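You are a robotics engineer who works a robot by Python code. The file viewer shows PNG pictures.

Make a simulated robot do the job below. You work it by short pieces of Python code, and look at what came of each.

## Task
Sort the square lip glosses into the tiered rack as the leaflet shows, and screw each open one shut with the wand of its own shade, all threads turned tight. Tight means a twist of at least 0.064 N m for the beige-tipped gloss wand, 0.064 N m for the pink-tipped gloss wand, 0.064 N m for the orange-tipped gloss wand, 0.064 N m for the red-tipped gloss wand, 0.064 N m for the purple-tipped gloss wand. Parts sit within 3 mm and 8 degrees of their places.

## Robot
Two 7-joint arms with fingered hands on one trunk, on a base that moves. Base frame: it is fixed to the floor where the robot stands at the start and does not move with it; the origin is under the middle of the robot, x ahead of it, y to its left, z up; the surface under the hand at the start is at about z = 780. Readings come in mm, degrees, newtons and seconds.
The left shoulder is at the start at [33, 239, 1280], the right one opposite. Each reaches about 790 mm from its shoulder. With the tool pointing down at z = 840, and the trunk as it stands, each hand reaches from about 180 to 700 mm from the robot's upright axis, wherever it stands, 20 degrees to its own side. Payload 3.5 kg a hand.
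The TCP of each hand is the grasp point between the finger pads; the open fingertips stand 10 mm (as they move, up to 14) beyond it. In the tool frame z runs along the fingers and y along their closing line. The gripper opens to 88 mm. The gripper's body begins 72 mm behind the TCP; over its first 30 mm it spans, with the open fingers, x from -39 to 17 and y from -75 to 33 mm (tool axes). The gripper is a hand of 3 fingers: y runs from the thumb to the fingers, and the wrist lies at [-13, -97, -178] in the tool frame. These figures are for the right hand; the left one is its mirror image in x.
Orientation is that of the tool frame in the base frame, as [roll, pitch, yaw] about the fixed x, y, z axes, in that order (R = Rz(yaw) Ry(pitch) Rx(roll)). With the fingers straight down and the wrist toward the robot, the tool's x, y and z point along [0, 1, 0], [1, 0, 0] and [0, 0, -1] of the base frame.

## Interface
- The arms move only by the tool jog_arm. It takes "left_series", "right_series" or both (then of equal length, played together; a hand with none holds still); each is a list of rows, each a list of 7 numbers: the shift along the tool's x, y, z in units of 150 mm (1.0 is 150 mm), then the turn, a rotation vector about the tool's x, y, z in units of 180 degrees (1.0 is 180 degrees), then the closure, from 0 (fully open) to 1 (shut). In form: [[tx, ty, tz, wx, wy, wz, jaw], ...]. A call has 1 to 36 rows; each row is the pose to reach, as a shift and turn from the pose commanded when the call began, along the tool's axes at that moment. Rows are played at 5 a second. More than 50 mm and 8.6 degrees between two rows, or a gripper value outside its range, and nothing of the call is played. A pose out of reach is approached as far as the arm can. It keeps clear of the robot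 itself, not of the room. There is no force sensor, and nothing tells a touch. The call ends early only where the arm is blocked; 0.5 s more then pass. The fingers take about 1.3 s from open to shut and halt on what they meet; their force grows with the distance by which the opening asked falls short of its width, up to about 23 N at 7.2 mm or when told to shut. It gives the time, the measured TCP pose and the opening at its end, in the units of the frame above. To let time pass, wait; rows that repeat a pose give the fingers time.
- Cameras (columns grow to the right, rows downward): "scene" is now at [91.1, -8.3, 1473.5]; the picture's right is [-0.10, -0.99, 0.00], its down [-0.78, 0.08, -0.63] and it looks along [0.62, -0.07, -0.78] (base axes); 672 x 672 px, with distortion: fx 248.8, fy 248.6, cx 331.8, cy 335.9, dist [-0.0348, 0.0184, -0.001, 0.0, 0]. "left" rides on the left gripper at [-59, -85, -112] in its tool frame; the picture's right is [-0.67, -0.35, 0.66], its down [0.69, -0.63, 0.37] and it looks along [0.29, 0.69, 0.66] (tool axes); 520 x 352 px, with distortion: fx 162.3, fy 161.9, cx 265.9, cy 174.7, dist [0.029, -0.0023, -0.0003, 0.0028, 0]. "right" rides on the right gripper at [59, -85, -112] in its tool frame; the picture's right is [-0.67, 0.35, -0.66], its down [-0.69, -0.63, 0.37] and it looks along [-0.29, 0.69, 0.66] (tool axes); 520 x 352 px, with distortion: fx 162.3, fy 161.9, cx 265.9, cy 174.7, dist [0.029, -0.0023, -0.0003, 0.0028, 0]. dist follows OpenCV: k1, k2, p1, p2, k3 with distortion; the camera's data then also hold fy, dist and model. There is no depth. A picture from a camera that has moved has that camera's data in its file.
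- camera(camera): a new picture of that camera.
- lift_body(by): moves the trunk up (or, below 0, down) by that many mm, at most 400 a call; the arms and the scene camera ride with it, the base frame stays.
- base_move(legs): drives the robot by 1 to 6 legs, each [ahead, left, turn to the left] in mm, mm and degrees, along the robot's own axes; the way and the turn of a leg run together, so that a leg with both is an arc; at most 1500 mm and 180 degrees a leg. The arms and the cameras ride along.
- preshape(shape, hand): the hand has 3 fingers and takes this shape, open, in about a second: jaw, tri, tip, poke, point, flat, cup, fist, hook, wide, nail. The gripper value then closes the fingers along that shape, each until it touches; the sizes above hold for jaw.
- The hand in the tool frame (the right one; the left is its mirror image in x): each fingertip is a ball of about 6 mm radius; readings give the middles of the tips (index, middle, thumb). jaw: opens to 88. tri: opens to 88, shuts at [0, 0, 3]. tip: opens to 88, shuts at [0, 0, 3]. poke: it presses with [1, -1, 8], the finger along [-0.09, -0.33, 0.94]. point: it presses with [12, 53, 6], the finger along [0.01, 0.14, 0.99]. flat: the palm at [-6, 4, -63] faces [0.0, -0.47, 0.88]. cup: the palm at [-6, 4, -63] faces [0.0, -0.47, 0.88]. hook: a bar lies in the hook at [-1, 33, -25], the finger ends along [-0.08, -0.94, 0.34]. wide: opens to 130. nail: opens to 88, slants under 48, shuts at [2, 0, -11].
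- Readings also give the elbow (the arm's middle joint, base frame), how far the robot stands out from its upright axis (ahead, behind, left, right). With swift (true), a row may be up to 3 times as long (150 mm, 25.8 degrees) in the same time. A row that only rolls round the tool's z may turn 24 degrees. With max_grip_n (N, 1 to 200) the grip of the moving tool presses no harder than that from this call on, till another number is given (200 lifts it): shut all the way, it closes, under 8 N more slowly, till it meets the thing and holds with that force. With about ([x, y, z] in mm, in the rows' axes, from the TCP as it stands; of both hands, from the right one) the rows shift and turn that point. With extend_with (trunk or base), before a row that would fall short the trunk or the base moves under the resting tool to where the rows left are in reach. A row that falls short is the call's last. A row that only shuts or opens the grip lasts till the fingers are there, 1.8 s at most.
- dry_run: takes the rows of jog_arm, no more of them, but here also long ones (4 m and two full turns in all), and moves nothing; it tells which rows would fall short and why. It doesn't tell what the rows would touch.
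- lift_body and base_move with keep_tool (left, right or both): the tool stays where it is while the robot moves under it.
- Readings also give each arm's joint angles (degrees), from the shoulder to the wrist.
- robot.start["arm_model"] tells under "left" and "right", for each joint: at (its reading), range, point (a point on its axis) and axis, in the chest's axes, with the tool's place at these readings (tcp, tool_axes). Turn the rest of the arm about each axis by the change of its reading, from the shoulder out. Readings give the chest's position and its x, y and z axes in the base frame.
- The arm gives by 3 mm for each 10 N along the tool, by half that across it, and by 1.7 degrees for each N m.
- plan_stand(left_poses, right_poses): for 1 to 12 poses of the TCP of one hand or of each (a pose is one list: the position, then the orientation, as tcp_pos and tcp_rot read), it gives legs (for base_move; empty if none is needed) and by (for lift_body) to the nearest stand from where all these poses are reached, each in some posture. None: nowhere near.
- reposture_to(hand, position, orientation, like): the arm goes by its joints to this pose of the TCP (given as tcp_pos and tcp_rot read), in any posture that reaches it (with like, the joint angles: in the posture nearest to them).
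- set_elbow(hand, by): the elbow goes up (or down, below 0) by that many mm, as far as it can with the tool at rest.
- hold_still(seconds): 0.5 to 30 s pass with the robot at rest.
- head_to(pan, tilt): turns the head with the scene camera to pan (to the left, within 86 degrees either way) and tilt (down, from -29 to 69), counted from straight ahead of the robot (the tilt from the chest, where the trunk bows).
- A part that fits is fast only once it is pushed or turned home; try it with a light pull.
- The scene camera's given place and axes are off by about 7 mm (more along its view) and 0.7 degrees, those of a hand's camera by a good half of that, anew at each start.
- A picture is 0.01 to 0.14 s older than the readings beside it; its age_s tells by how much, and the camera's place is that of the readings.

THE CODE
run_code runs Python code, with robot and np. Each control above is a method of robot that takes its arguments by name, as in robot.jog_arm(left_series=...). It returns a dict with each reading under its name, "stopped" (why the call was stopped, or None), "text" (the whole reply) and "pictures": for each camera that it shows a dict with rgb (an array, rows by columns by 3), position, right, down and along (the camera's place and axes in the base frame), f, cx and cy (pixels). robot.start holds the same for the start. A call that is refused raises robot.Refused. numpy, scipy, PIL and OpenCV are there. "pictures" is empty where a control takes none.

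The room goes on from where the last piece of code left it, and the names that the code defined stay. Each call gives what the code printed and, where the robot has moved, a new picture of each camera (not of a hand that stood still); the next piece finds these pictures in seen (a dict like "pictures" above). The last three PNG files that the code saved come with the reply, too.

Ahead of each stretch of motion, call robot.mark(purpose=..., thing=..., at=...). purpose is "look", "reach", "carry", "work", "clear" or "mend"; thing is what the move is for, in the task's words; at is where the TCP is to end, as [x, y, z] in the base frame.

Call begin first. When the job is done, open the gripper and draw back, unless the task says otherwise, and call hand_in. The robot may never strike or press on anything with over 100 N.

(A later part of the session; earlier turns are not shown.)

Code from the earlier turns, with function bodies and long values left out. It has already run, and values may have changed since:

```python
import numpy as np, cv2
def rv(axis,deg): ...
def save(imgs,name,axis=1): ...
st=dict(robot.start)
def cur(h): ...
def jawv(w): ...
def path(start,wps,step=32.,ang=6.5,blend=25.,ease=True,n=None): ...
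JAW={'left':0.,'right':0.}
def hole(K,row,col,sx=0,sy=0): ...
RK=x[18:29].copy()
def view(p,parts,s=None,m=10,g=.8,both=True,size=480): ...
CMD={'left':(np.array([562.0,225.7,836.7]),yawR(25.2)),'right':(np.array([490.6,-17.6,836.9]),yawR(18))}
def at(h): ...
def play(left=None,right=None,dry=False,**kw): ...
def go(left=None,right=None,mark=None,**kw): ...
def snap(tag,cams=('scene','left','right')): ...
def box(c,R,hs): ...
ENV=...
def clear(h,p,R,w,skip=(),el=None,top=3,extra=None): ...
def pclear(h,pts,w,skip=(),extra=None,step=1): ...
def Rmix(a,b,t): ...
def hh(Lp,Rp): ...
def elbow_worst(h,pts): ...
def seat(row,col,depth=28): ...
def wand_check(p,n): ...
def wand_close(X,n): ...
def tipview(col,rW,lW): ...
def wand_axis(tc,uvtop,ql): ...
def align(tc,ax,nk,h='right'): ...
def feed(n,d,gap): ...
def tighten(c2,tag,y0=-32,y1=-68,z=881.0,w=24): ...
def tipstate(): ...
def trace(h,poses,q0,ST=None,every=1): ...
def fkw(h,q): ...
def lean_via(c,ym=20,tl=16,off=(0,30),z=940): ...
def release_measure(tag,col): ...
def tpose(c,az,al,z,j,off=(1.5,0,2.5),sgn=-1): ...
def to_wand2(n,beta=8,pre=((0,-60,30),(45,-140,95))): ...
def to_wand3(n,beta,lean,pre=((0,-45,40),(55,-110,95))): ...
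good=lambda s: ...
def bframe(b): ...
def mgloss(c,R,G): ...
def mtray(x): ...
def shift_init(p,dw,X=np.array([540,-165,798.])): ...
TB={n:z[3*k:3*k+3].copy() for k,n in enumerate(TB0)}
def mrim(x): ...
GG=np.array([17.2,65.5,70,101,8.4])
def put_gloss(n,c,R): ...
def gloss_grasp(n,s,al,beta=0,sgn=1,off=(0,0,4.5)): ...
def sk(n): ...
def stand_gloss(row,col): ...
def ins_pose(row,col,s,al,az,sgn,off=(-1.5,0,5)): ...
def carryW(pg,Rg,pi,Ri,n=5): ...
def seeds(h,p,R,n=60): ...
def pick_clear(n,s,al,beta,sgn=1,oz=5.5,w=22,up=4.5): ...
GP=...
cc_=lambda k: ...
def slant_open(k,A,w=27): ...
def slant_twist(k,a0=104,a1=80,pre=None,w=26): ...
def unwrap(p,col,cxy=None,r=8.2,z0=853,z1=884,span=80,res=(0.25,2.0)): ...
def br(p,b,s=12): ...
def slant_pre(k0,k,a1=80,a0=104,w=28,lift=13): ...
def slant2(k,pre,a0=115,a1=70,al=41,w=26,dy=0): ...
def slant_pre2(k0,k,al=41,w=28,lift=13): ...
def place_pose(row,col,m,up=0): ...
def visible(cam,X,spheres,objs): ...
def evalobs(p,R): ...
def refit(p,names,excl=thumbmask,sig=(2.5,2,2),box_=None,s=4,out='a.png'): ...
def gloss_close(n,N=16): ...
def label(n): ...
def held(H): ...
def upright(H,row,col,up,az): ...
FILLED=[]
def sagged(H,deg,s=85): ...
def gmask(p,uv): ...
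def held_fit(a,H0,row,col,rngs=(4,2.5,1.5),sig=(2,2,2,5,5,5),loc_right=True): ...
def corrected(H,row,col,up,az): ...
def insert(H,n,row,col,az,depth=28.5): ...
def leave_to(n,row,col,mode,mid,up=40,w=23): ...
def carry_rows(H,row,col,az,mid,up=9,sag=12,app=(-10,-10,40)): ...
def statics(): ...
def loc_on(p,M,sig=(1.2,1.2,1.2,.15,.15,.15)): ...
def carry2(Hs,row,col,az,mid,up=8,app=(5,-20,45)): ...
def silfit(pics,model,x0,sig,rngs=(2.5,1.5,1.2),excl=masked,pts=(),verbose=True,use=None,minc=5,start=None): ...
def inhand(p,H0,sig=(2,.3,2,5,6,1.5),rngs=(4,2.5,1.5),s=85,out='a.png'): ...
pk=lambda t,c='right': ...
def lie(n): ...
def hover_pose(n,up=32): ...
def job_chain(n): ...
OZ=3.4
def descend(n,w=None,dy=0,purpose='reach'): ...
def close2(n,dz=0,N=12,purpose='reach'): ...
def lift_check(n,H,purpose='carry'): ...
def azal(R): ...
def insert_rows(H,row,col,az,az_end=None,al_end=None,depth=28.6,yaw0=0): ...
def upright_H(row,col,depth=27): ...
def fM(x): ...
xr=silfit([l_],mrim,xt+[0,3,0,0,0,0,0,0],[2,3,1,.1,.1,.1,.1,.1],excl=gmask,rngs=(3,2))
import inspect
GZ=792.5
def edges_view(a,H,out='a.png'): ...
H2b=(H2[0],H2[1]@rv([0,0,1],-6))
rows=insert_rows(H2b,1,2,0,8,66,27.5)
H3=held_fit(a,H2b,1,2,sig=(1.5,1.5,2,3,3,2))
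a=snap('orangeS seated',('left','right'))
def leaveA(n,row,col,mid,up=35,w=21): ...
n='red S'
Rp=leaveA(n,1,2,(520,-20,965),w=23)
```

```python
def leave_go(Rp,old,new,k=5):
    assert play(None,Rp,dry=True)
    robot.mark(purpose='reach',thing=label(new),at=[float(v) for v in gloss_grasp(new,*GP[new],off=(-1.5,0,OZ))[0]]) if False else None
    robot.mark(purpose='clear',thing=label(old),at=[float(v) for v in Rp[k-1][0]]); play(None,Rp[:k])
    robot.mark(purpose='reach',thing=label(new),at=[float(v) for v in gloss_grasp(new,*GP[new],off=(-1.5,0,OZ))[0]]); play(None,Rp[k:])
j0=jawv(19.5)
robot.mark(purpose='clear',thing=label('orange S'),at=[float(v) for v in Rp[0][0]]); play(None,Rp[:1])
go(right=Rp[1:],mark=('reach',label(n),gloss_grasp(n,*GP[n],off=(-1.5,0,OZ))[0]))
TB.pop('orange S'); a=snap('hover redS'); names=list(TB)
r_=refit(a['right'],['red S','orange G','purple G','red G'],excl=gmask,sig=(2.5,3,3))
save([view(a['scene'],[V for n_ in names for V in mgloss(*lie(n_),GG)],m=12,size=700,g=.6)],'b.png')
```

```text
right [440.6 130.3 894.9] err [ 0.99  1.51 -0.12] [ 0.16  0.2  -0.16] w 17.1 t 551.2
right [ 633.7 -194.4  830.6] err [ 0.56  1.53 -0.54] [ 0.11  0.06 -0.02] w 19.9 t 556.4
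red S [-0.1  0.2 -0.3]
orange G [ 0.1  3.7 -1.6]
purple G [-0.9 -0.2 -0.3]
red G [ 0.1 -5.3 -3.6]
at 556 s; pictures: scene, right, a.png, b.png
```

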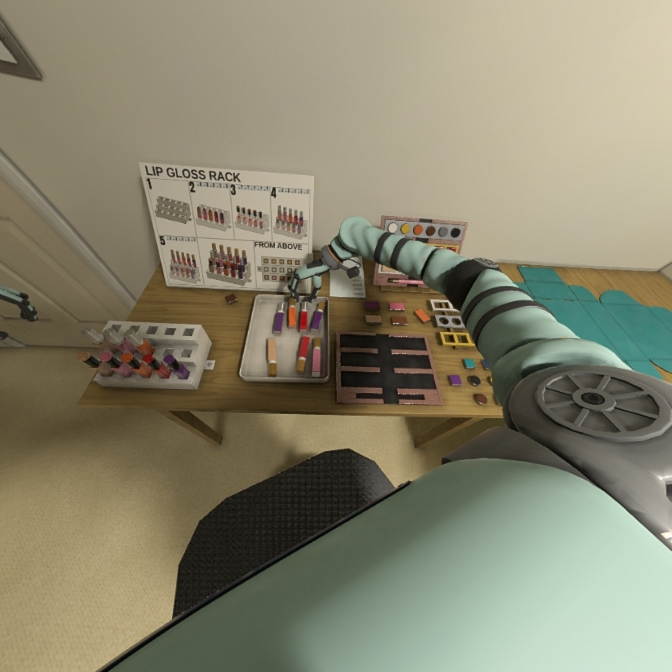

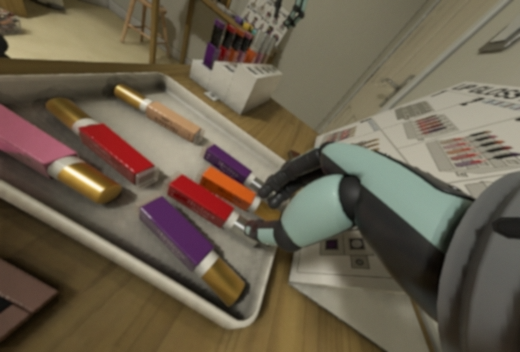

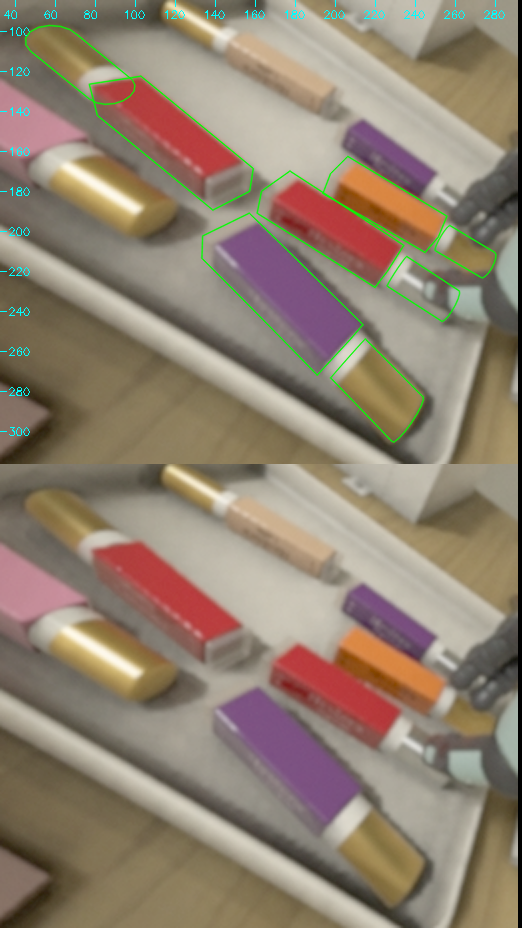

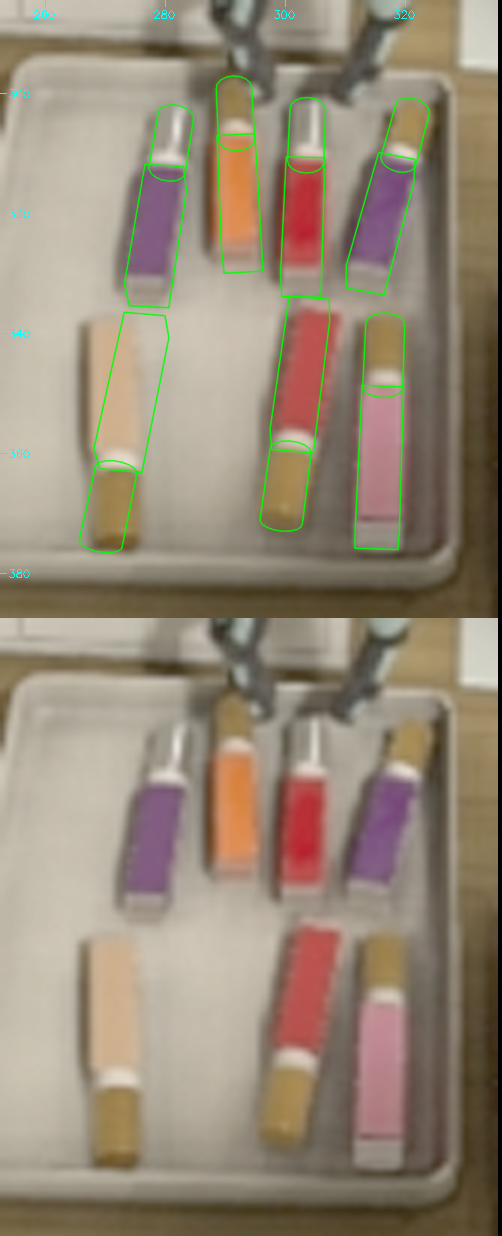

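```python
def refit2(a,names,init={},sig=(2.5,3,3)):
    for k,v in init.items(): TB[k]=np.array(v,float)
    f=lambda x:[V for k in range(len(names)) for V in mgloss(np.r_[x[3*k:3*k+2],GZ],bframe(x[3*k:3*k+3]),GG)]
    x0=np.concatenate([TB[n] for n in names]); ps=[a['scene'],a['right']]
    x=silfit(ps,f,x0,np.tile(sig,len(names)),excl=gmask,rngs=(3,2,1.5),verbose=False,minc=4)
    for k,n in enumerate(names): print(n,x[3*k:3*k+3].round(1),(x-x0)[3*k:3*k+3].round(1))
    save([view(p,f(x),m=8,size=620,g=.6) for p in ps],'a.png'); return {n:x[3*k:3*k+3].copy() for k,n in enumerate(names)}
TB.update({k:v.copy() for k,v in r_.items()})
r2=refit2(a,names,{'beige G':(523,-122,189)})
print(a['scene'].get('dx'))
```

```text
purple S [ 538.9 -133.4   -0.4] [ 0.   0.9 -0.9]
orange G [ 560.2 -168.6    5.7] [-0.1  0.8 -1.1]
red S [ 548.7 -199.9    3. ] [-0.  -0.2  0.2]
purple G [ 552.8 -227.9   -9.5] [-0.  0. -0.]
beige G [ 523.2 -122.5  189.3] [ 0.2 -0.5  0.3]
red G [ 537.1 -210.   174.8] [-0.  0.  0.]
pink G [ 429.4 -240.1    1.7] [-0.2 -0.2  0.5]
None
at 556 s; pictures: a.png
```

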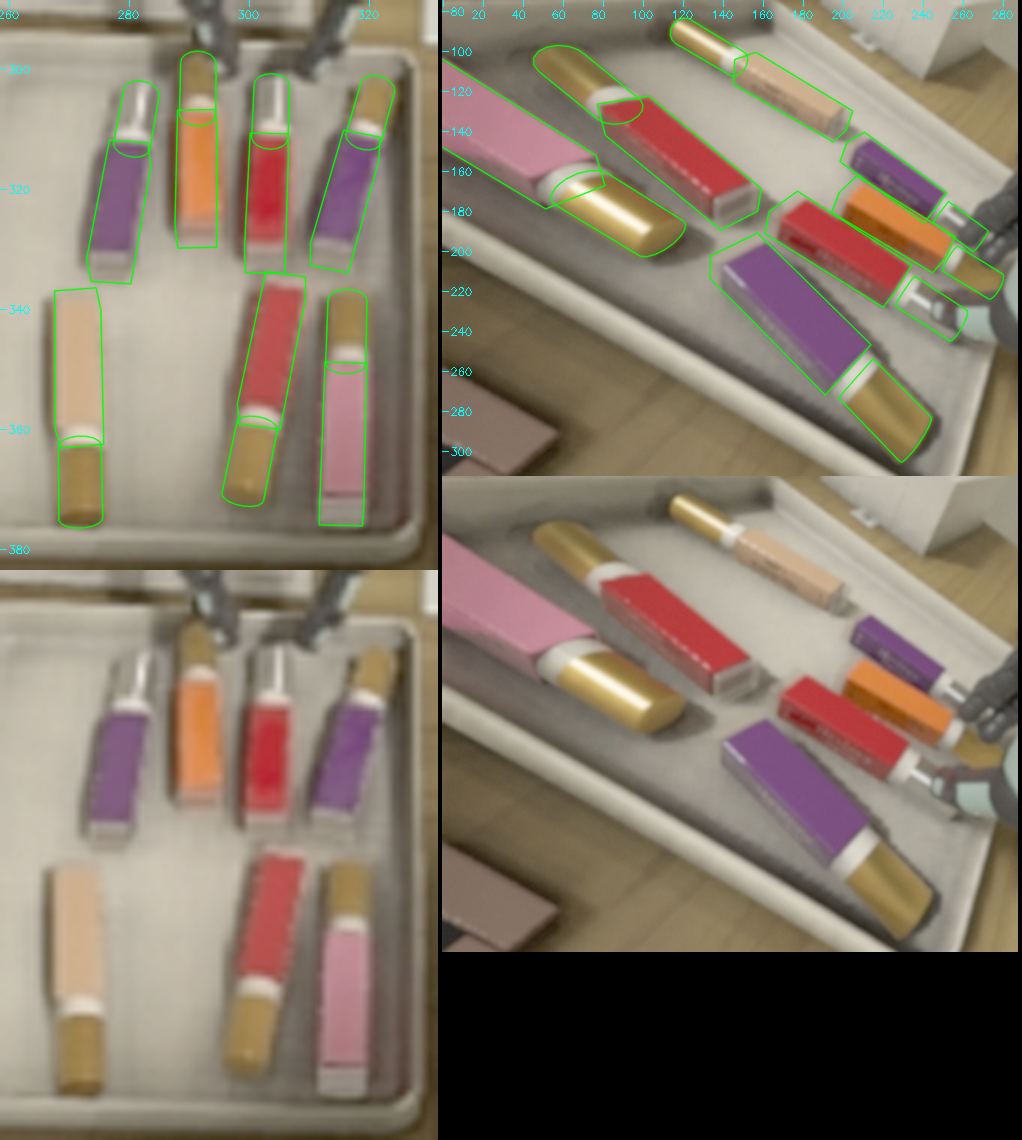

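```python
TB.update(r2)
for nm in names: put_gloss(nm,*lie(nm))
print(xr); print([ (k,ENV[k]) for k in ('trayL','trayR','trayF','trayB')])
for be in (8,12):
  pg,Rg=gloss_grasp('red S',85,75,be,off=(-1.5,0,OZ))
  for w,dy in ((19,0),(21,0),(21,-1),(23,-2)): print(be,w,dy,clear('right',pg+[0,dy,0],Rg,w,top=4))
```

```text
[ 539.08 -166.73    1.85  129.29  102.34  803.2    14.79    2.93]
[('trayL', ('b', array([537.21, -67.82, 791.5 ]), array([[ 1.  , -0.02,  0.  ],
       [ 0.02,  1.  ,  0.  ],
       [ 0.  ,  0.  ,  1.  ]]), array([128. ,   1.8,  11.5]))), ('trayR', ('b', array([ 541.39, -267.78,  791.5 ]), array([[ 1.  , -0.02,  0.  ],
       [ 0.02,  1.  ,  0.  ],
       [ 0.  ,  0.  ,  1.  ]]), array([128. ,   1.8,  11.5]))), ('trayF', ('b', array([ 412.83, -170.45,  791.5 ]), array([[ 1.  , -0.02,  0.  ],
       [ 0.02,  1.  ,  0.  ],
       [ 0.  ,  0.  ,  1.  ]]), array([  1.8, 101. ,  11.5]))), ('trayB', ('b', array([ 665.77, -165.15,  791.5 ]), array([[ 1.  , -0.02,  0.  ],
       [ 0.02,  1.  ,  0.  ],
       [ 0.  ,  0.  ,  1.  ]]), array([  1.8, 101. ,  11.5])))]
8 19 0 [(-0.2, 'g_orange G', 'idx0'), (1.2, 'g_orange Gcap', 'mid0'), (1.2, 'g_red Scap', 'mid0'), (2.7, 'trayfloor', 'th0')]
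8 21 0 [(-0.9, 'g_orange G', 'idx0'), (0.5, 'g_orange Gcap', 'mid0'), (2.2, 'g_red Scap', 'mid0'), (2.5, 'trayfloor', 'th0')]
8 21 -1 [(-0.1, 'g_orange G', 'idx0'), (1.2, 'g_red Scap', 'mid0'), (1.3, 'g_orange Gcap', 'mid0'), (2.5, 'trayfloor', 'th0')]
8 23 -2 [(-0.0, 'g_orange G', 'idx0'), (1.2, 'g_red Scap', 'mid0'), (1.4, 'g_orange Gcap', 'mid0'), (2.4, 'trayfloor', 'th0')]
12 19 0 [(1.2, 'g_orange G', 'idx0'), (1.2, 'g_red Scap', 'mid0'), (1.6, 'trayfloor', 'th0'), (2.5, 'g_orange Gcap', 'mid0')]
12 21 0 [(0.6, 'g_orange G', 'idx0'), (1.4, 'trayfloor', 'th0'), (1.8, 'g_orange Gcap', 'mid0'), (2.2, 'g_red Scap', 'mid0')]
12 21 -1 [(1.2, 'g_red Scap', 'mid0'), (1.4, 'g_orange G', 'idx0'), (1.4, 'trayfloor', 'th0'), (2.6, 'g_orange Gcap', 'mid0')]
12 23 -2 [(1.2, 'g_red Scap', 'mid0'), (1.2, 'trayfloor', 'th0'), (1.5, 'g_orange G', 'idx0'), (2.8, 'g_orange Gcap', 'mid0')]
at 556 s; pictures: none, as the robot has not moved
```

```python
Rt_=rv([0,0,1],1.85); ct=np.array([539.1,-166.7,791.5])
ENV['trayL']=box(ct+Rt_@[0,100.5,0],Rt_,[128,1.8,11.5]); ENV['trayR']=box(ct+Rt_@[0,-100.5,0],Rt_,[128,1.8,11.5]); ENV['trayF']=box(ct+Rt_@[-127,0,0],Rt_,[1.8,101,11.5]); ENV['trayB']=box(ct+Rt_@[127,0,0],Rt_,[1.8,101,11.5])
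GP['red S']=(85,75,10)
g=descend('red S',None,dy=-1.5) if abs(88*(1-JAW['right'])-21)<1 else descend('red S',20,dy=-1.2)
```

```text
[(0.8, 'g_orange G', 'idx0'), (1.9, 'trayfloor', 'th0'), (2.2, 'g_orange Gcap', 'mid0')]
right [ 632.  -198.6  798.1] err [-0.7  -0.37  1.66] [0.15 0.05 0.1 ] w 17.5 t 557.8
off target [-1.  -1.3  2. ] [[6.1, 15.9, 4.4], [-10.1, 16.1, 3.3], [1.1, -15.6, 4.2]]
cam shift (array([-0. , -0.5,  0.3]), array([ 0.01, -0.01, -0.07]), 107) cap in tool [-3.4  2.5  5.8]
at 558 s; pictures: scene, right, a.png
```

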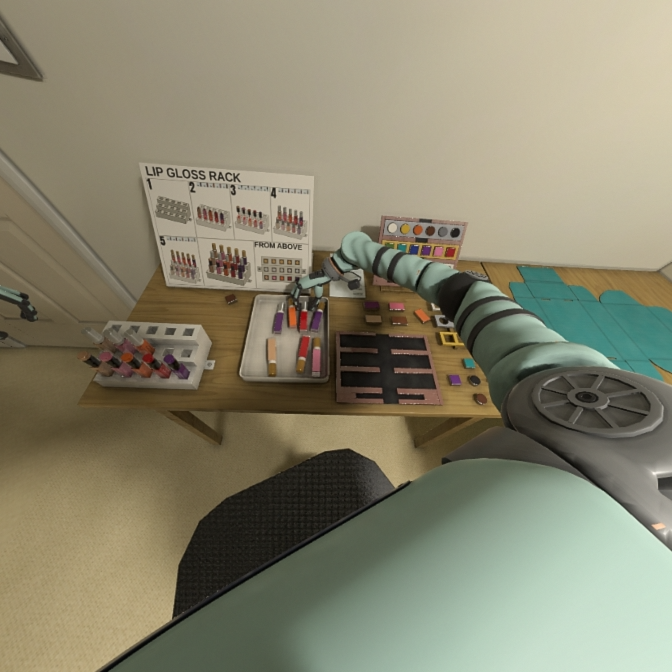

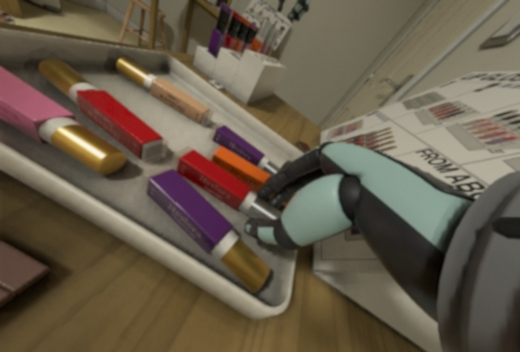

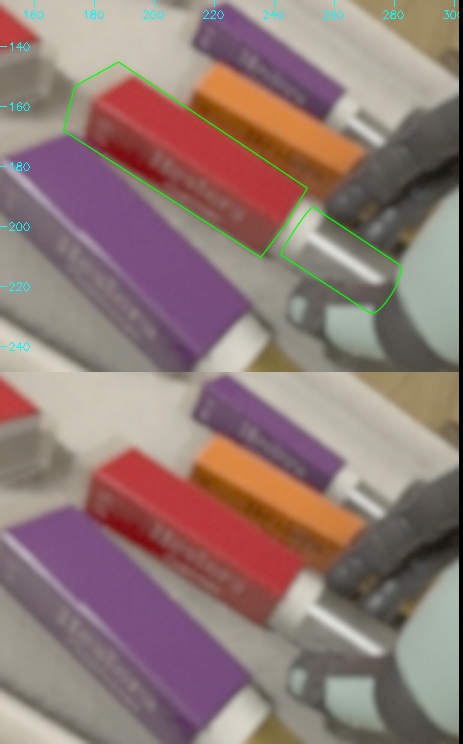

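```python
H=close2(n,-2.0); print(cur('right')[0]-gloss_grasp(n,*GP[n],off=(-1.5,0,OZ))[0])
```

```text
right [ 633.8 -198.8  796.8] err [ 1.1  -0.57  2.36] [ 0.06 -0.06 -0.08] w 10.2 t 559.0
[[5.1, 10.9, 4.0], [-9.1, 10.9, 2.8], [2.0, -13.3, 2.6]]
red S closed grip point in tool [-1.  -1.   3.5] axis z at x=-2: 3.2 alpha 74.2 turn [-1.4 -0.9  2.7] tips 24.2
[ 0.76 -2.69  0.68]
at 559 s; pictures: scene, right, a.png
```

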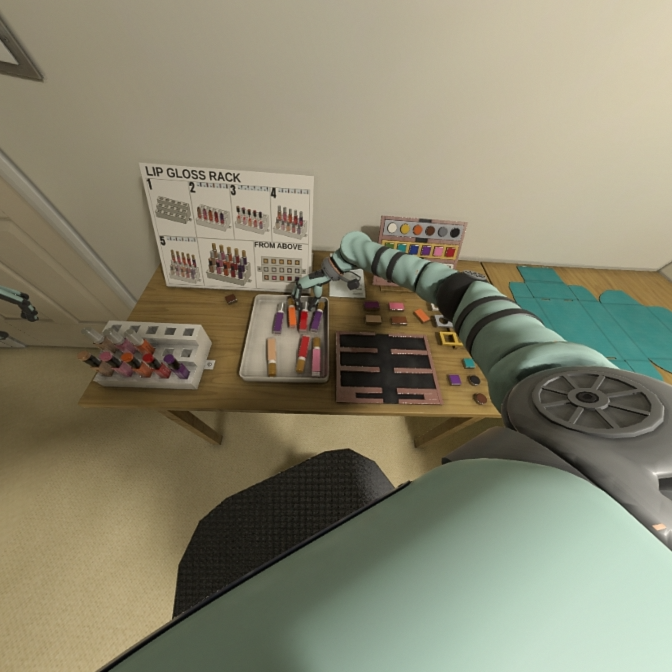

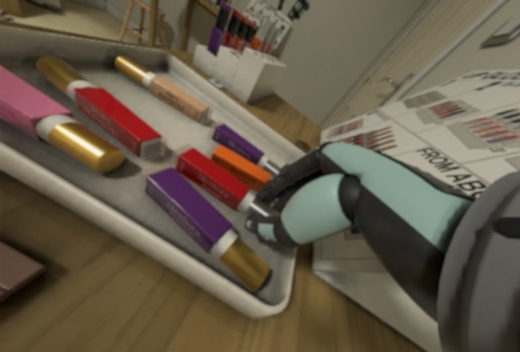

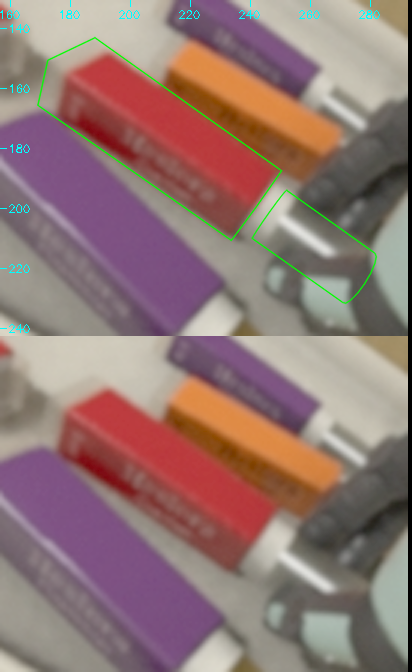

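```python
H1=lift_check(n,H); print(st['right_fingertips'])
Hm=((H[0]+H1[0])/2,Rmix(H[1],H1[1],.5)); Hs=sagged(Hm,2)
Rp=carry2(Hs,1,3,8,(560,-70,945),app=(-5,-25,45))
```

```text
right [ 633.7 -197.9  818.7] err [ 1.    0.33 -0.74] [ 0.16 -0.05 -0.1 ] w 9.0 t 560.3
red S up grip point in tool [-1.2 -1.3  4.3] axis z at x=-2: 4.0 alpha 69.3 turn [ 1.1 -0.9 -2.5] tips 24.8
[[5.1, 10.9, 4.0], [-9.0, 11.4, 4.0], [0.8, -13.7, 2.6]]
21 held (15, (10.7, 'tier2', 'held')) (139, 18) (array([ 271., -306.,  890.,  396.]), np.float64(387.0), np.float64(539.0)) True [(-0.5, 'c_orange', 'idx1'), (4.1, 'g_r12cap', 'mid0'), (7.8, 'c_purple', 'th1')]
at 560 s; pictures: scene, right, a.png
```

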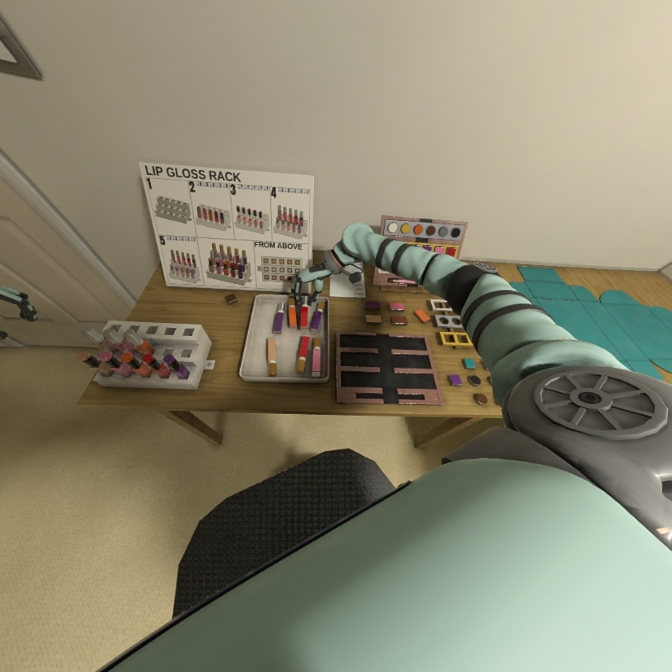

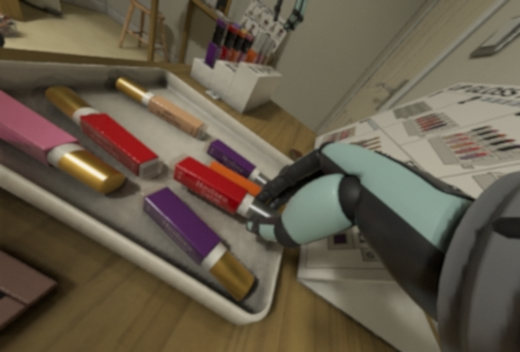

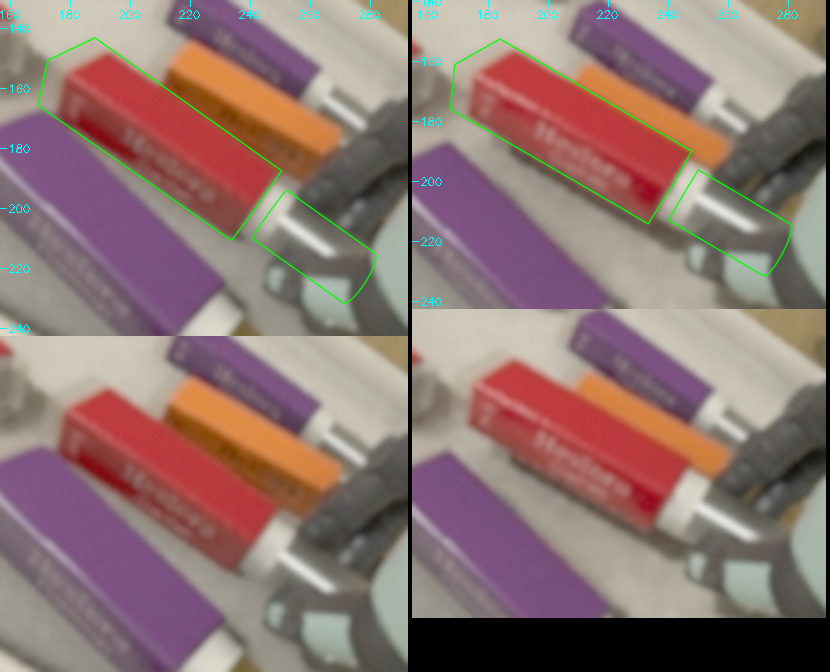

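```python
Hs=sagged(H1,1)
Rp=carry2(Hs,1,3,8,(560,-70,945),app=(-5,-25,45))
go(right=Rp,mark=('carry',label(n),ins_pose(1,3,85,68,8,1)[0]))
a=snap('redS over',('left','right')); H2=held_fit(a,Hs,1,3); print(st['right_fingertips']); edges_view(a,H2,'b.png')
```

```text
21 held (15, (10.7, 'tier2', 'held')) (139, 18) (array([ 272., -306.,  890.,  395.]), np.float64(387.0), np.float64(539.0)) True [(1.1, 'c_orange', 'idx1'), (4.3, 'g_r12cap', 'mid0'), (8.2, 'c_purple', 'th1')]
right [438.5  90.  929.9] err [-1.23  0.15  0.37] [ 0.12  0.18 -0.04] w 9.3 t 565.2
loc left [-0.01  0.14  1.04 -0.02 -0.03  0.03] 58 0.73
loc right [-0.21 -0.47 -0.41 -0.09 -0.05 -0.01] 46 0.77
[ 0.72  1.57 -1.07 -3.   -0.52 15.8 ] sd [0.25 0.26 0.23 0.38 0.37 1.56] n [22, 57] rms 0.54
foot-hole [ 0.56 -2.47  7.4 ] lean [-0.7  2.8] yaw 15.8 alpha 68.0
[[5.7, 10.4, 4.7], [-9.9, 11.6, 4.0], [1.8, -13.9, 3.4]]
at 565 s; pictures: scene, right, a.png, b.png
```

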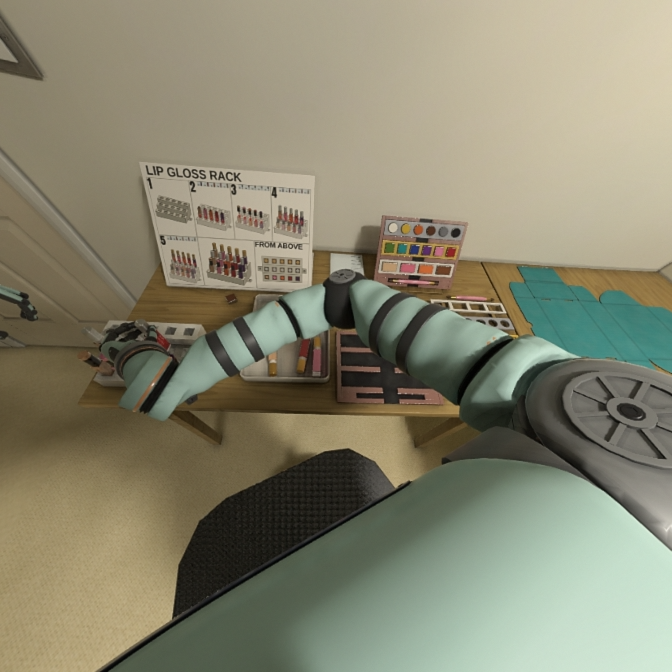

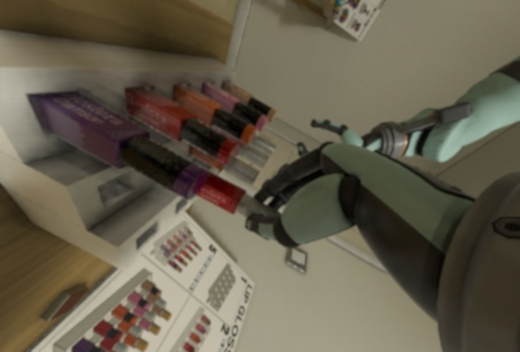

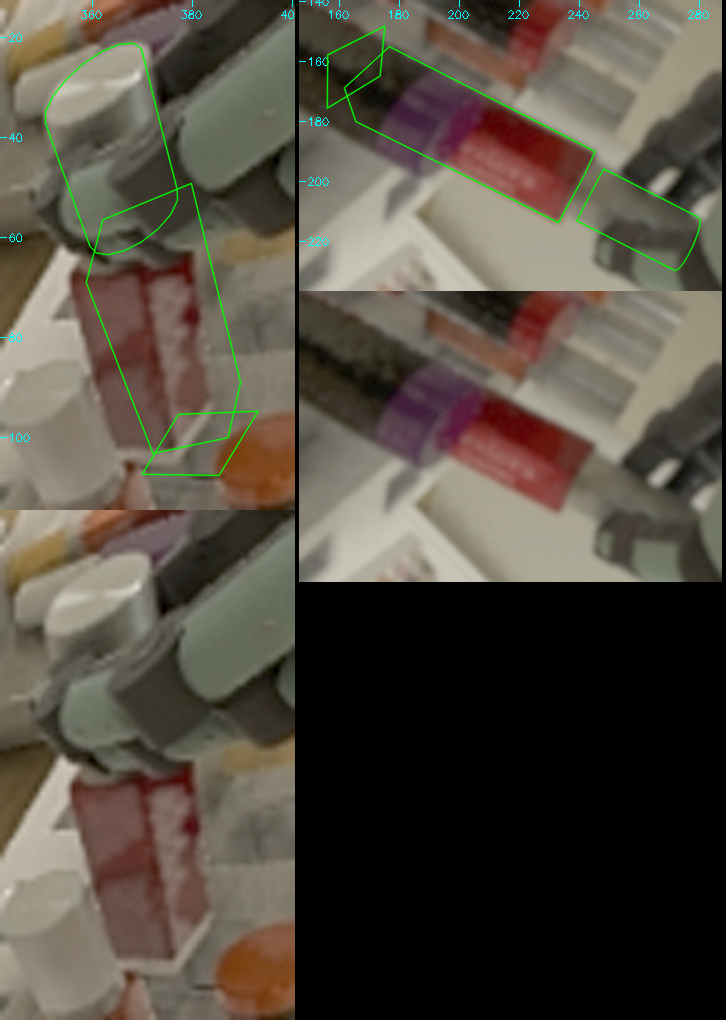

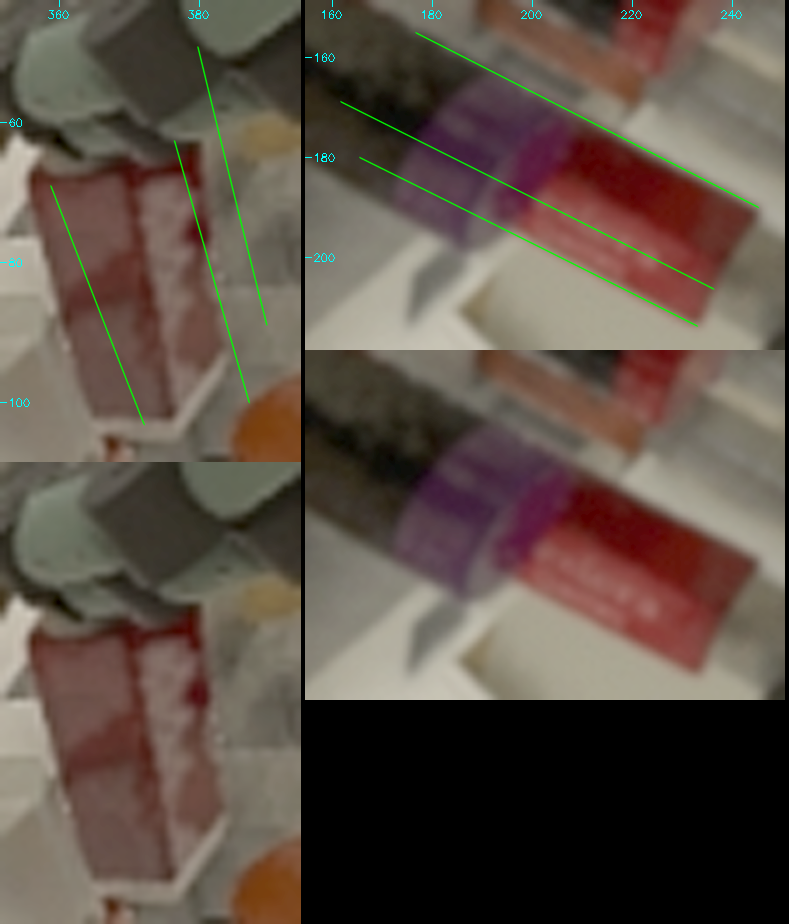

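```python
H2=held_fit(a,sagged(Hs,6),1,3,rngs=(5,3,2,1.5),sig=(2,2,2,5,5,3)); edges_view(a,H2,'b.png')
```

```text
loc left [-0.02  0.15  0.98 -0.02 -0.03  0.05] 60 0.73
loc right [-0.22 -0.46 -0.38 -0.08 -0.06 -0.01] 45 0.77
[ 1.14  1.98 -1.09 -0.36  1.13  3.08] sd [0.24 0.25 0.25 0.44 0.31 1.96] n [40, 53] rms 0.53
foot-hole [6.6  3.85 7.54] lean [-4.5 -1.2] yaw 3.0 alpha 63.4
at 565 s; pictures: a.png, b.png
```

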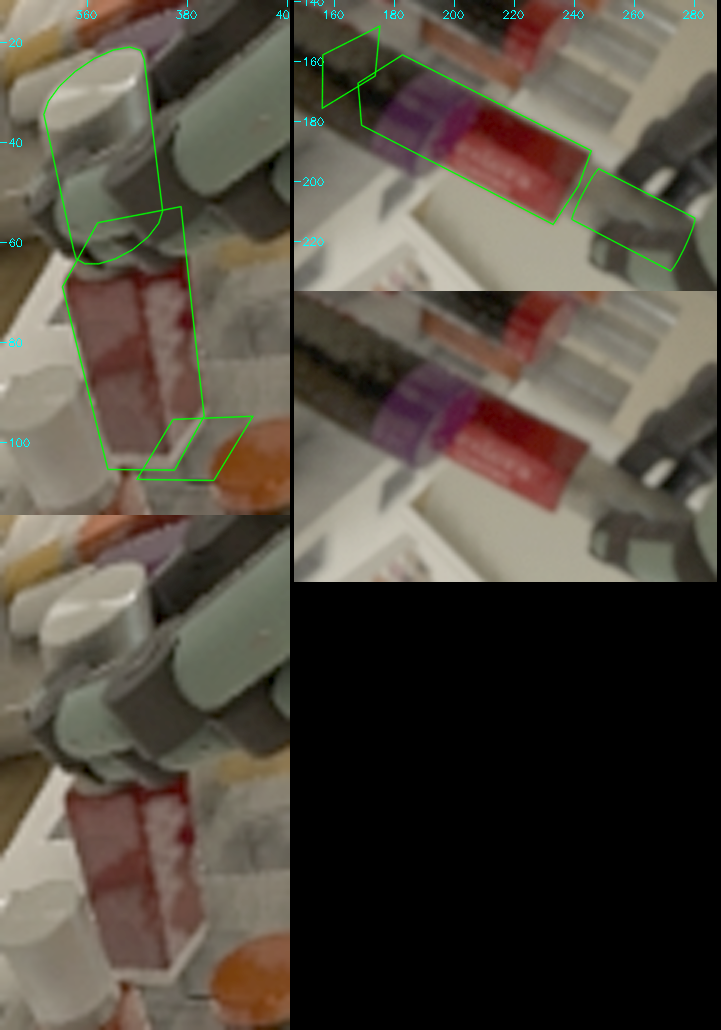

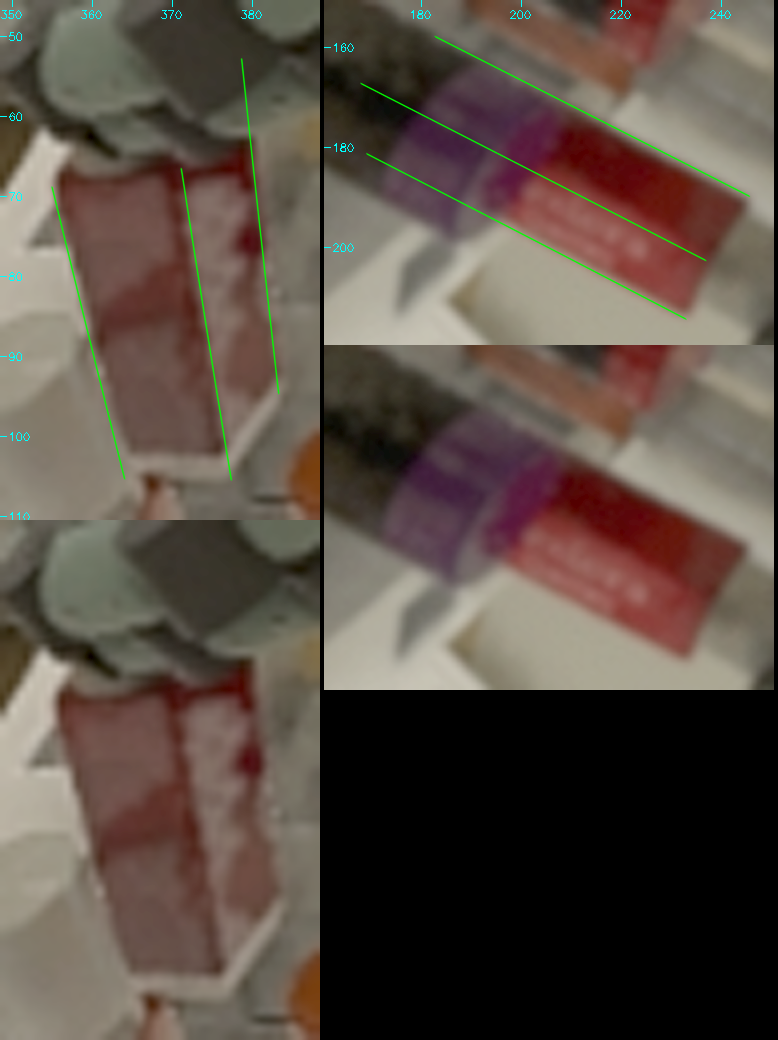

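```python
H2b=(H2[0],H2[1]@rv([0,0,1],-1.5)); rows=insert_rows(H2b,1,3,8,None,66,27.5)
p0,R0=CMD['right']; first=(0.5*(p0+rows[0][0]),Rmix(R0,rows[0][1],.5),1)
go(right=[first]+rows[:2],mark=('carry',label(n),rows[-1][0]))
a=snap('redS +3',('left','right')); H3=held_fit(a,H2b,1,3,sig=(1.5,1.5,2,3,3,2)); print(st['right_fingertips'], (H3[0]-H2b[0]).round(1))
```

```text
az,alpha [ 9.2 63.6] -> [ 9.2 63.6] clear (10, (6.4, 'c_orange', 'idx1')) open [(4.8, 'g_r12cap', 'mid0'), (5.4, 'c_orange', 'idx1')]
right [439.9  88.5 924.3] err [-0.03  0.6  -1.45] [ 0.11  0.01 -0.15] w 9.3 t 566.1
loc left [-0.15  0.44  0.5  -0.05 -0.04  0.06] 60 0.72
loc right [-0.68 -0.83 -0.62 -0.02 -0.06 -0.02] 46 0.65
[ 0.1  -0.8   1.98 -0.37 -0.14  1.72] sd [0.25 0.26 0.28 0.38 0.38 1.77] n [33, 48] rms 0.54
foot-hole [ 1.76 -0.92  3.18] lean [-0.3  0.4] yaw 1.6 alpha 63.4
[[5.7, 10.4, 4.7], [-9.9, 11.6, 4.0], [1.8, -13.9, 3.4]] [-1.8 -1.4 -0.8]
at 566 s; pictures: scene, right, a.png
```

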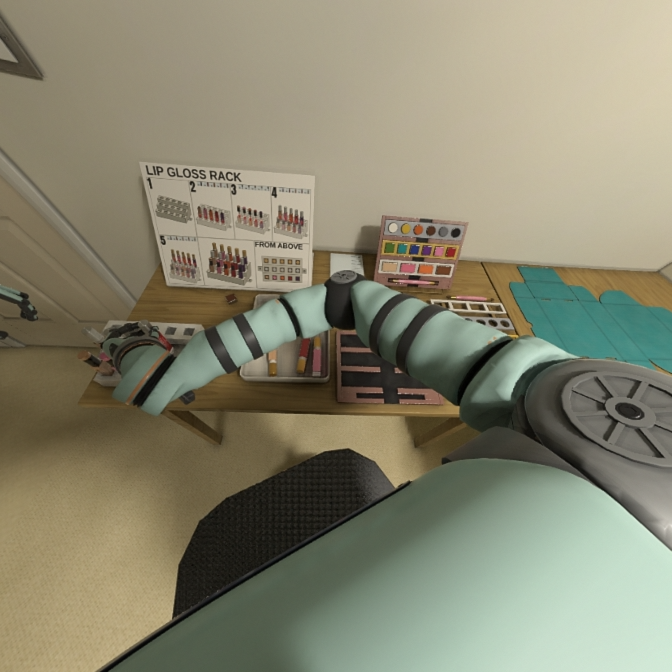

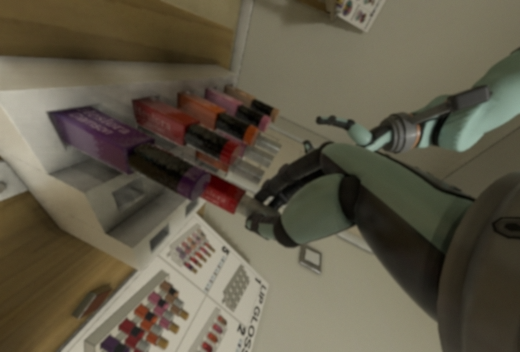

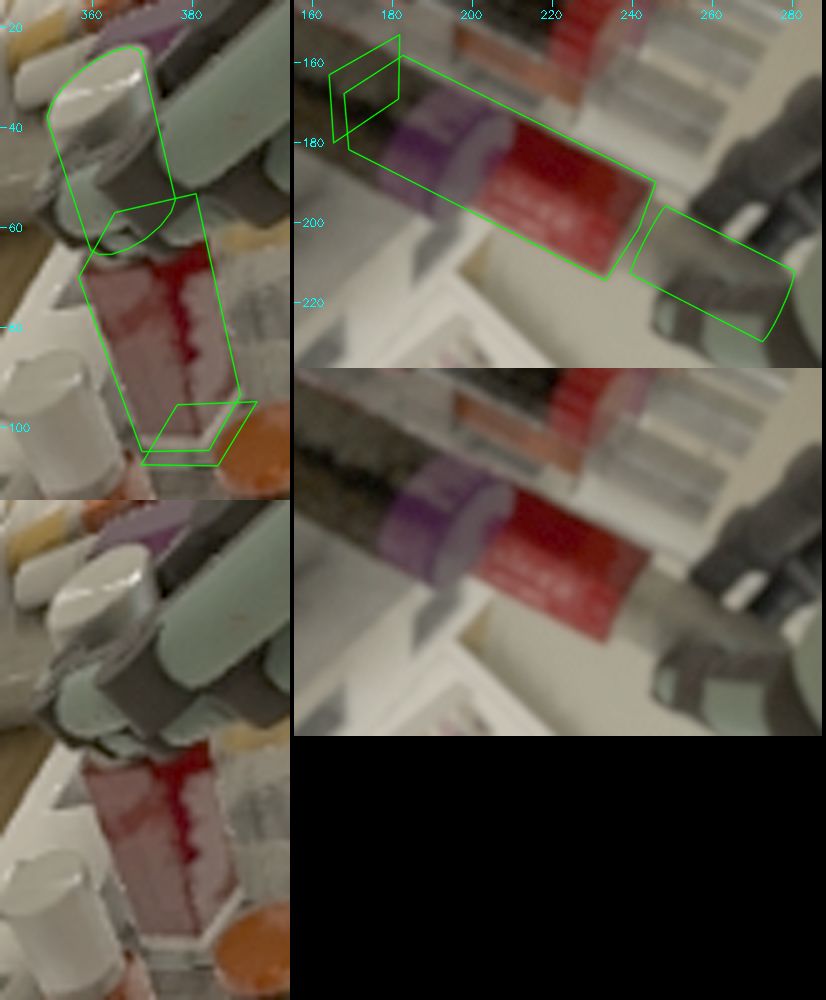

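```python
H3m=((H2b[0]+H3[0])/2,Rmix(H2b[1],H3[1],.5)); rows=insert_rows(H3m,1,3,8,None,66,27.5); print(rows[1][0]-CMD['right'][0])
go(right=[(rows[2][0]+[0,0,1.5],rows[2][1],1),(rows[2][0]-[0,0,1],rows[2][1],1),rows[3]],mark=('carry',label(n),rows[-1][0]))
a=snap('redS -4',('left','right')); H4=held_fit(a,H3m,1,3,sig=(1.5,1.5,2,3,3,2)); print(st['right_fingertips'], (H4[0]-H3m[0]).round(1))
```

```text
az,alpha [ 8.6 63.4] -> [ 8.6 63.4] clear (10, (7.0, 'c_orange', 'idx1')) open [(5.2, 'g_r12cap', 'mid0'), (6.0, 'c_orange', 'idx1')]
[-1.26  0.04  0.83]
right [438.3  88.7 919.5] err [-0.37  0.76 -0.08] [ 0.07  0.21 -0.15] w 9.3 t 567.2
loc left [-0.23  0.47  0.34 -0.03 -0.04  0.05] 60 0.73
loc right [ 1.06  0.71  0.4  -0.03  0.09 -0.03] 41 0.71
[ 0.56 -1.23 -0.48  0.82 -0.75  0.67] sd [0.25 0.24 0.25 0.43 0.48 1.82] n [27, 39] rms 0.52
foot-hole [ 1.03  0.1  -3.12] lean [-0.5 -0.8] yaw 0.7 alpha 62.5
[[5.7, 10.4, 4.7], [-9.9, 11.6, 4.0], [1.8, -13.9, 3.4]] [-0.3 -0.3  1.7]
at 567 s; pictures: scene, right, a.png
```

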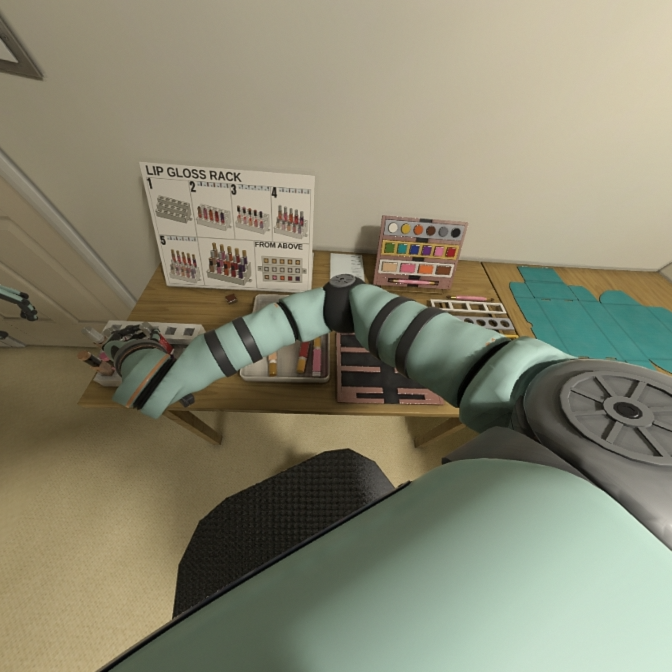

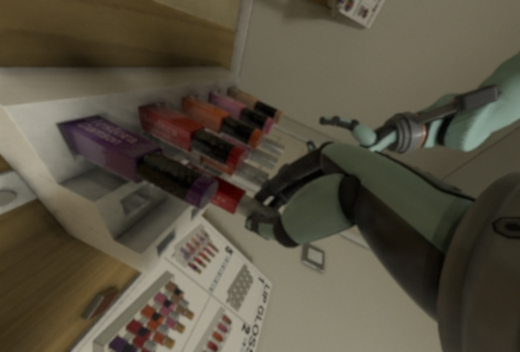

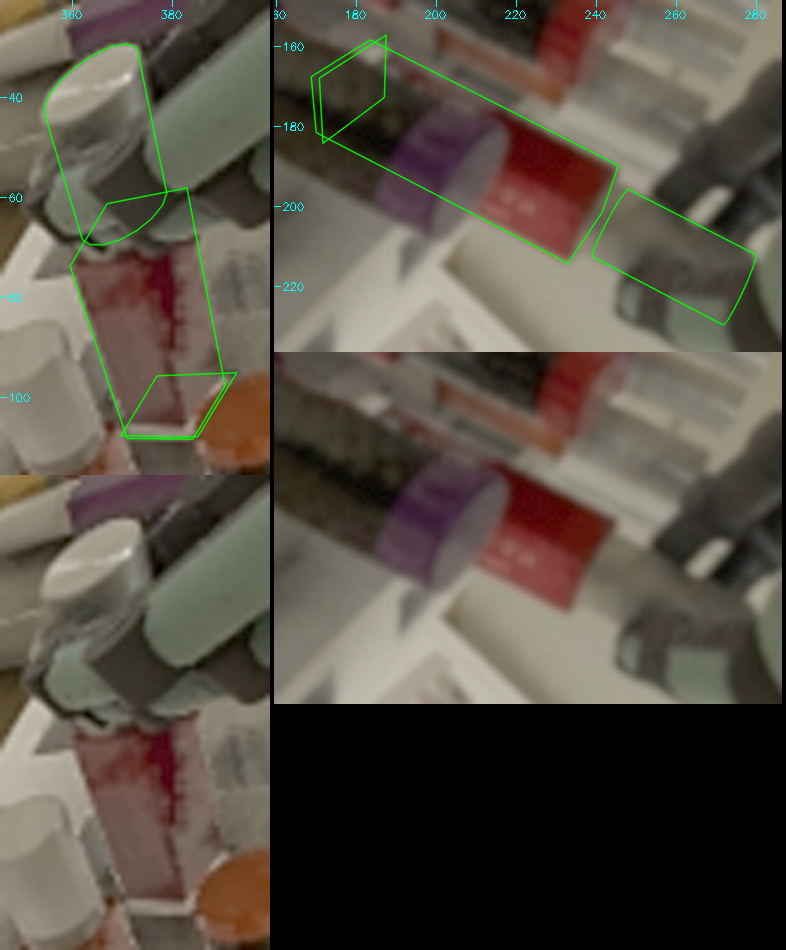

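```python
go(right=rows[4:],mark=('carry',label(n),rows[-1][0]))
a=snap('redS seated',('left','right')); H5=held_fit(a,upright_H(1,3),1,3,sig=(1.5,1.5,2,3,3,2)); print(st['right_fingertips'])
```

```text
right [438.8  88.1 895.9] err [ 0.13  0.16 -0.18] [ 0.07  0.21 -0.15] w 9.4 t 568.7
loc left [-0.2   0.5   0.54 -0.04 -0.04  0.04] 54 0.68
loc right [ 0.48 -1.65 -0.76  0.04  0.03  0.02] 34 0.77
[ 0.16 -0.69  0.36  1.21 -0.37  0.03] sd [0.34 0.38 0.56 2.29 1.57 1.99] n [13, 3] rms 0.36
foot-hole [  0.7    1.1  -26.62] lean [-0.4 -1.2] yaw 0.0 alpha 62.7
[[5.7, 10.4, 4.7], [-9.9, 11.6, 4.0], [1.8, -13.9, 3.4]]
at 569 s; pictures: scene, right, a.png
```

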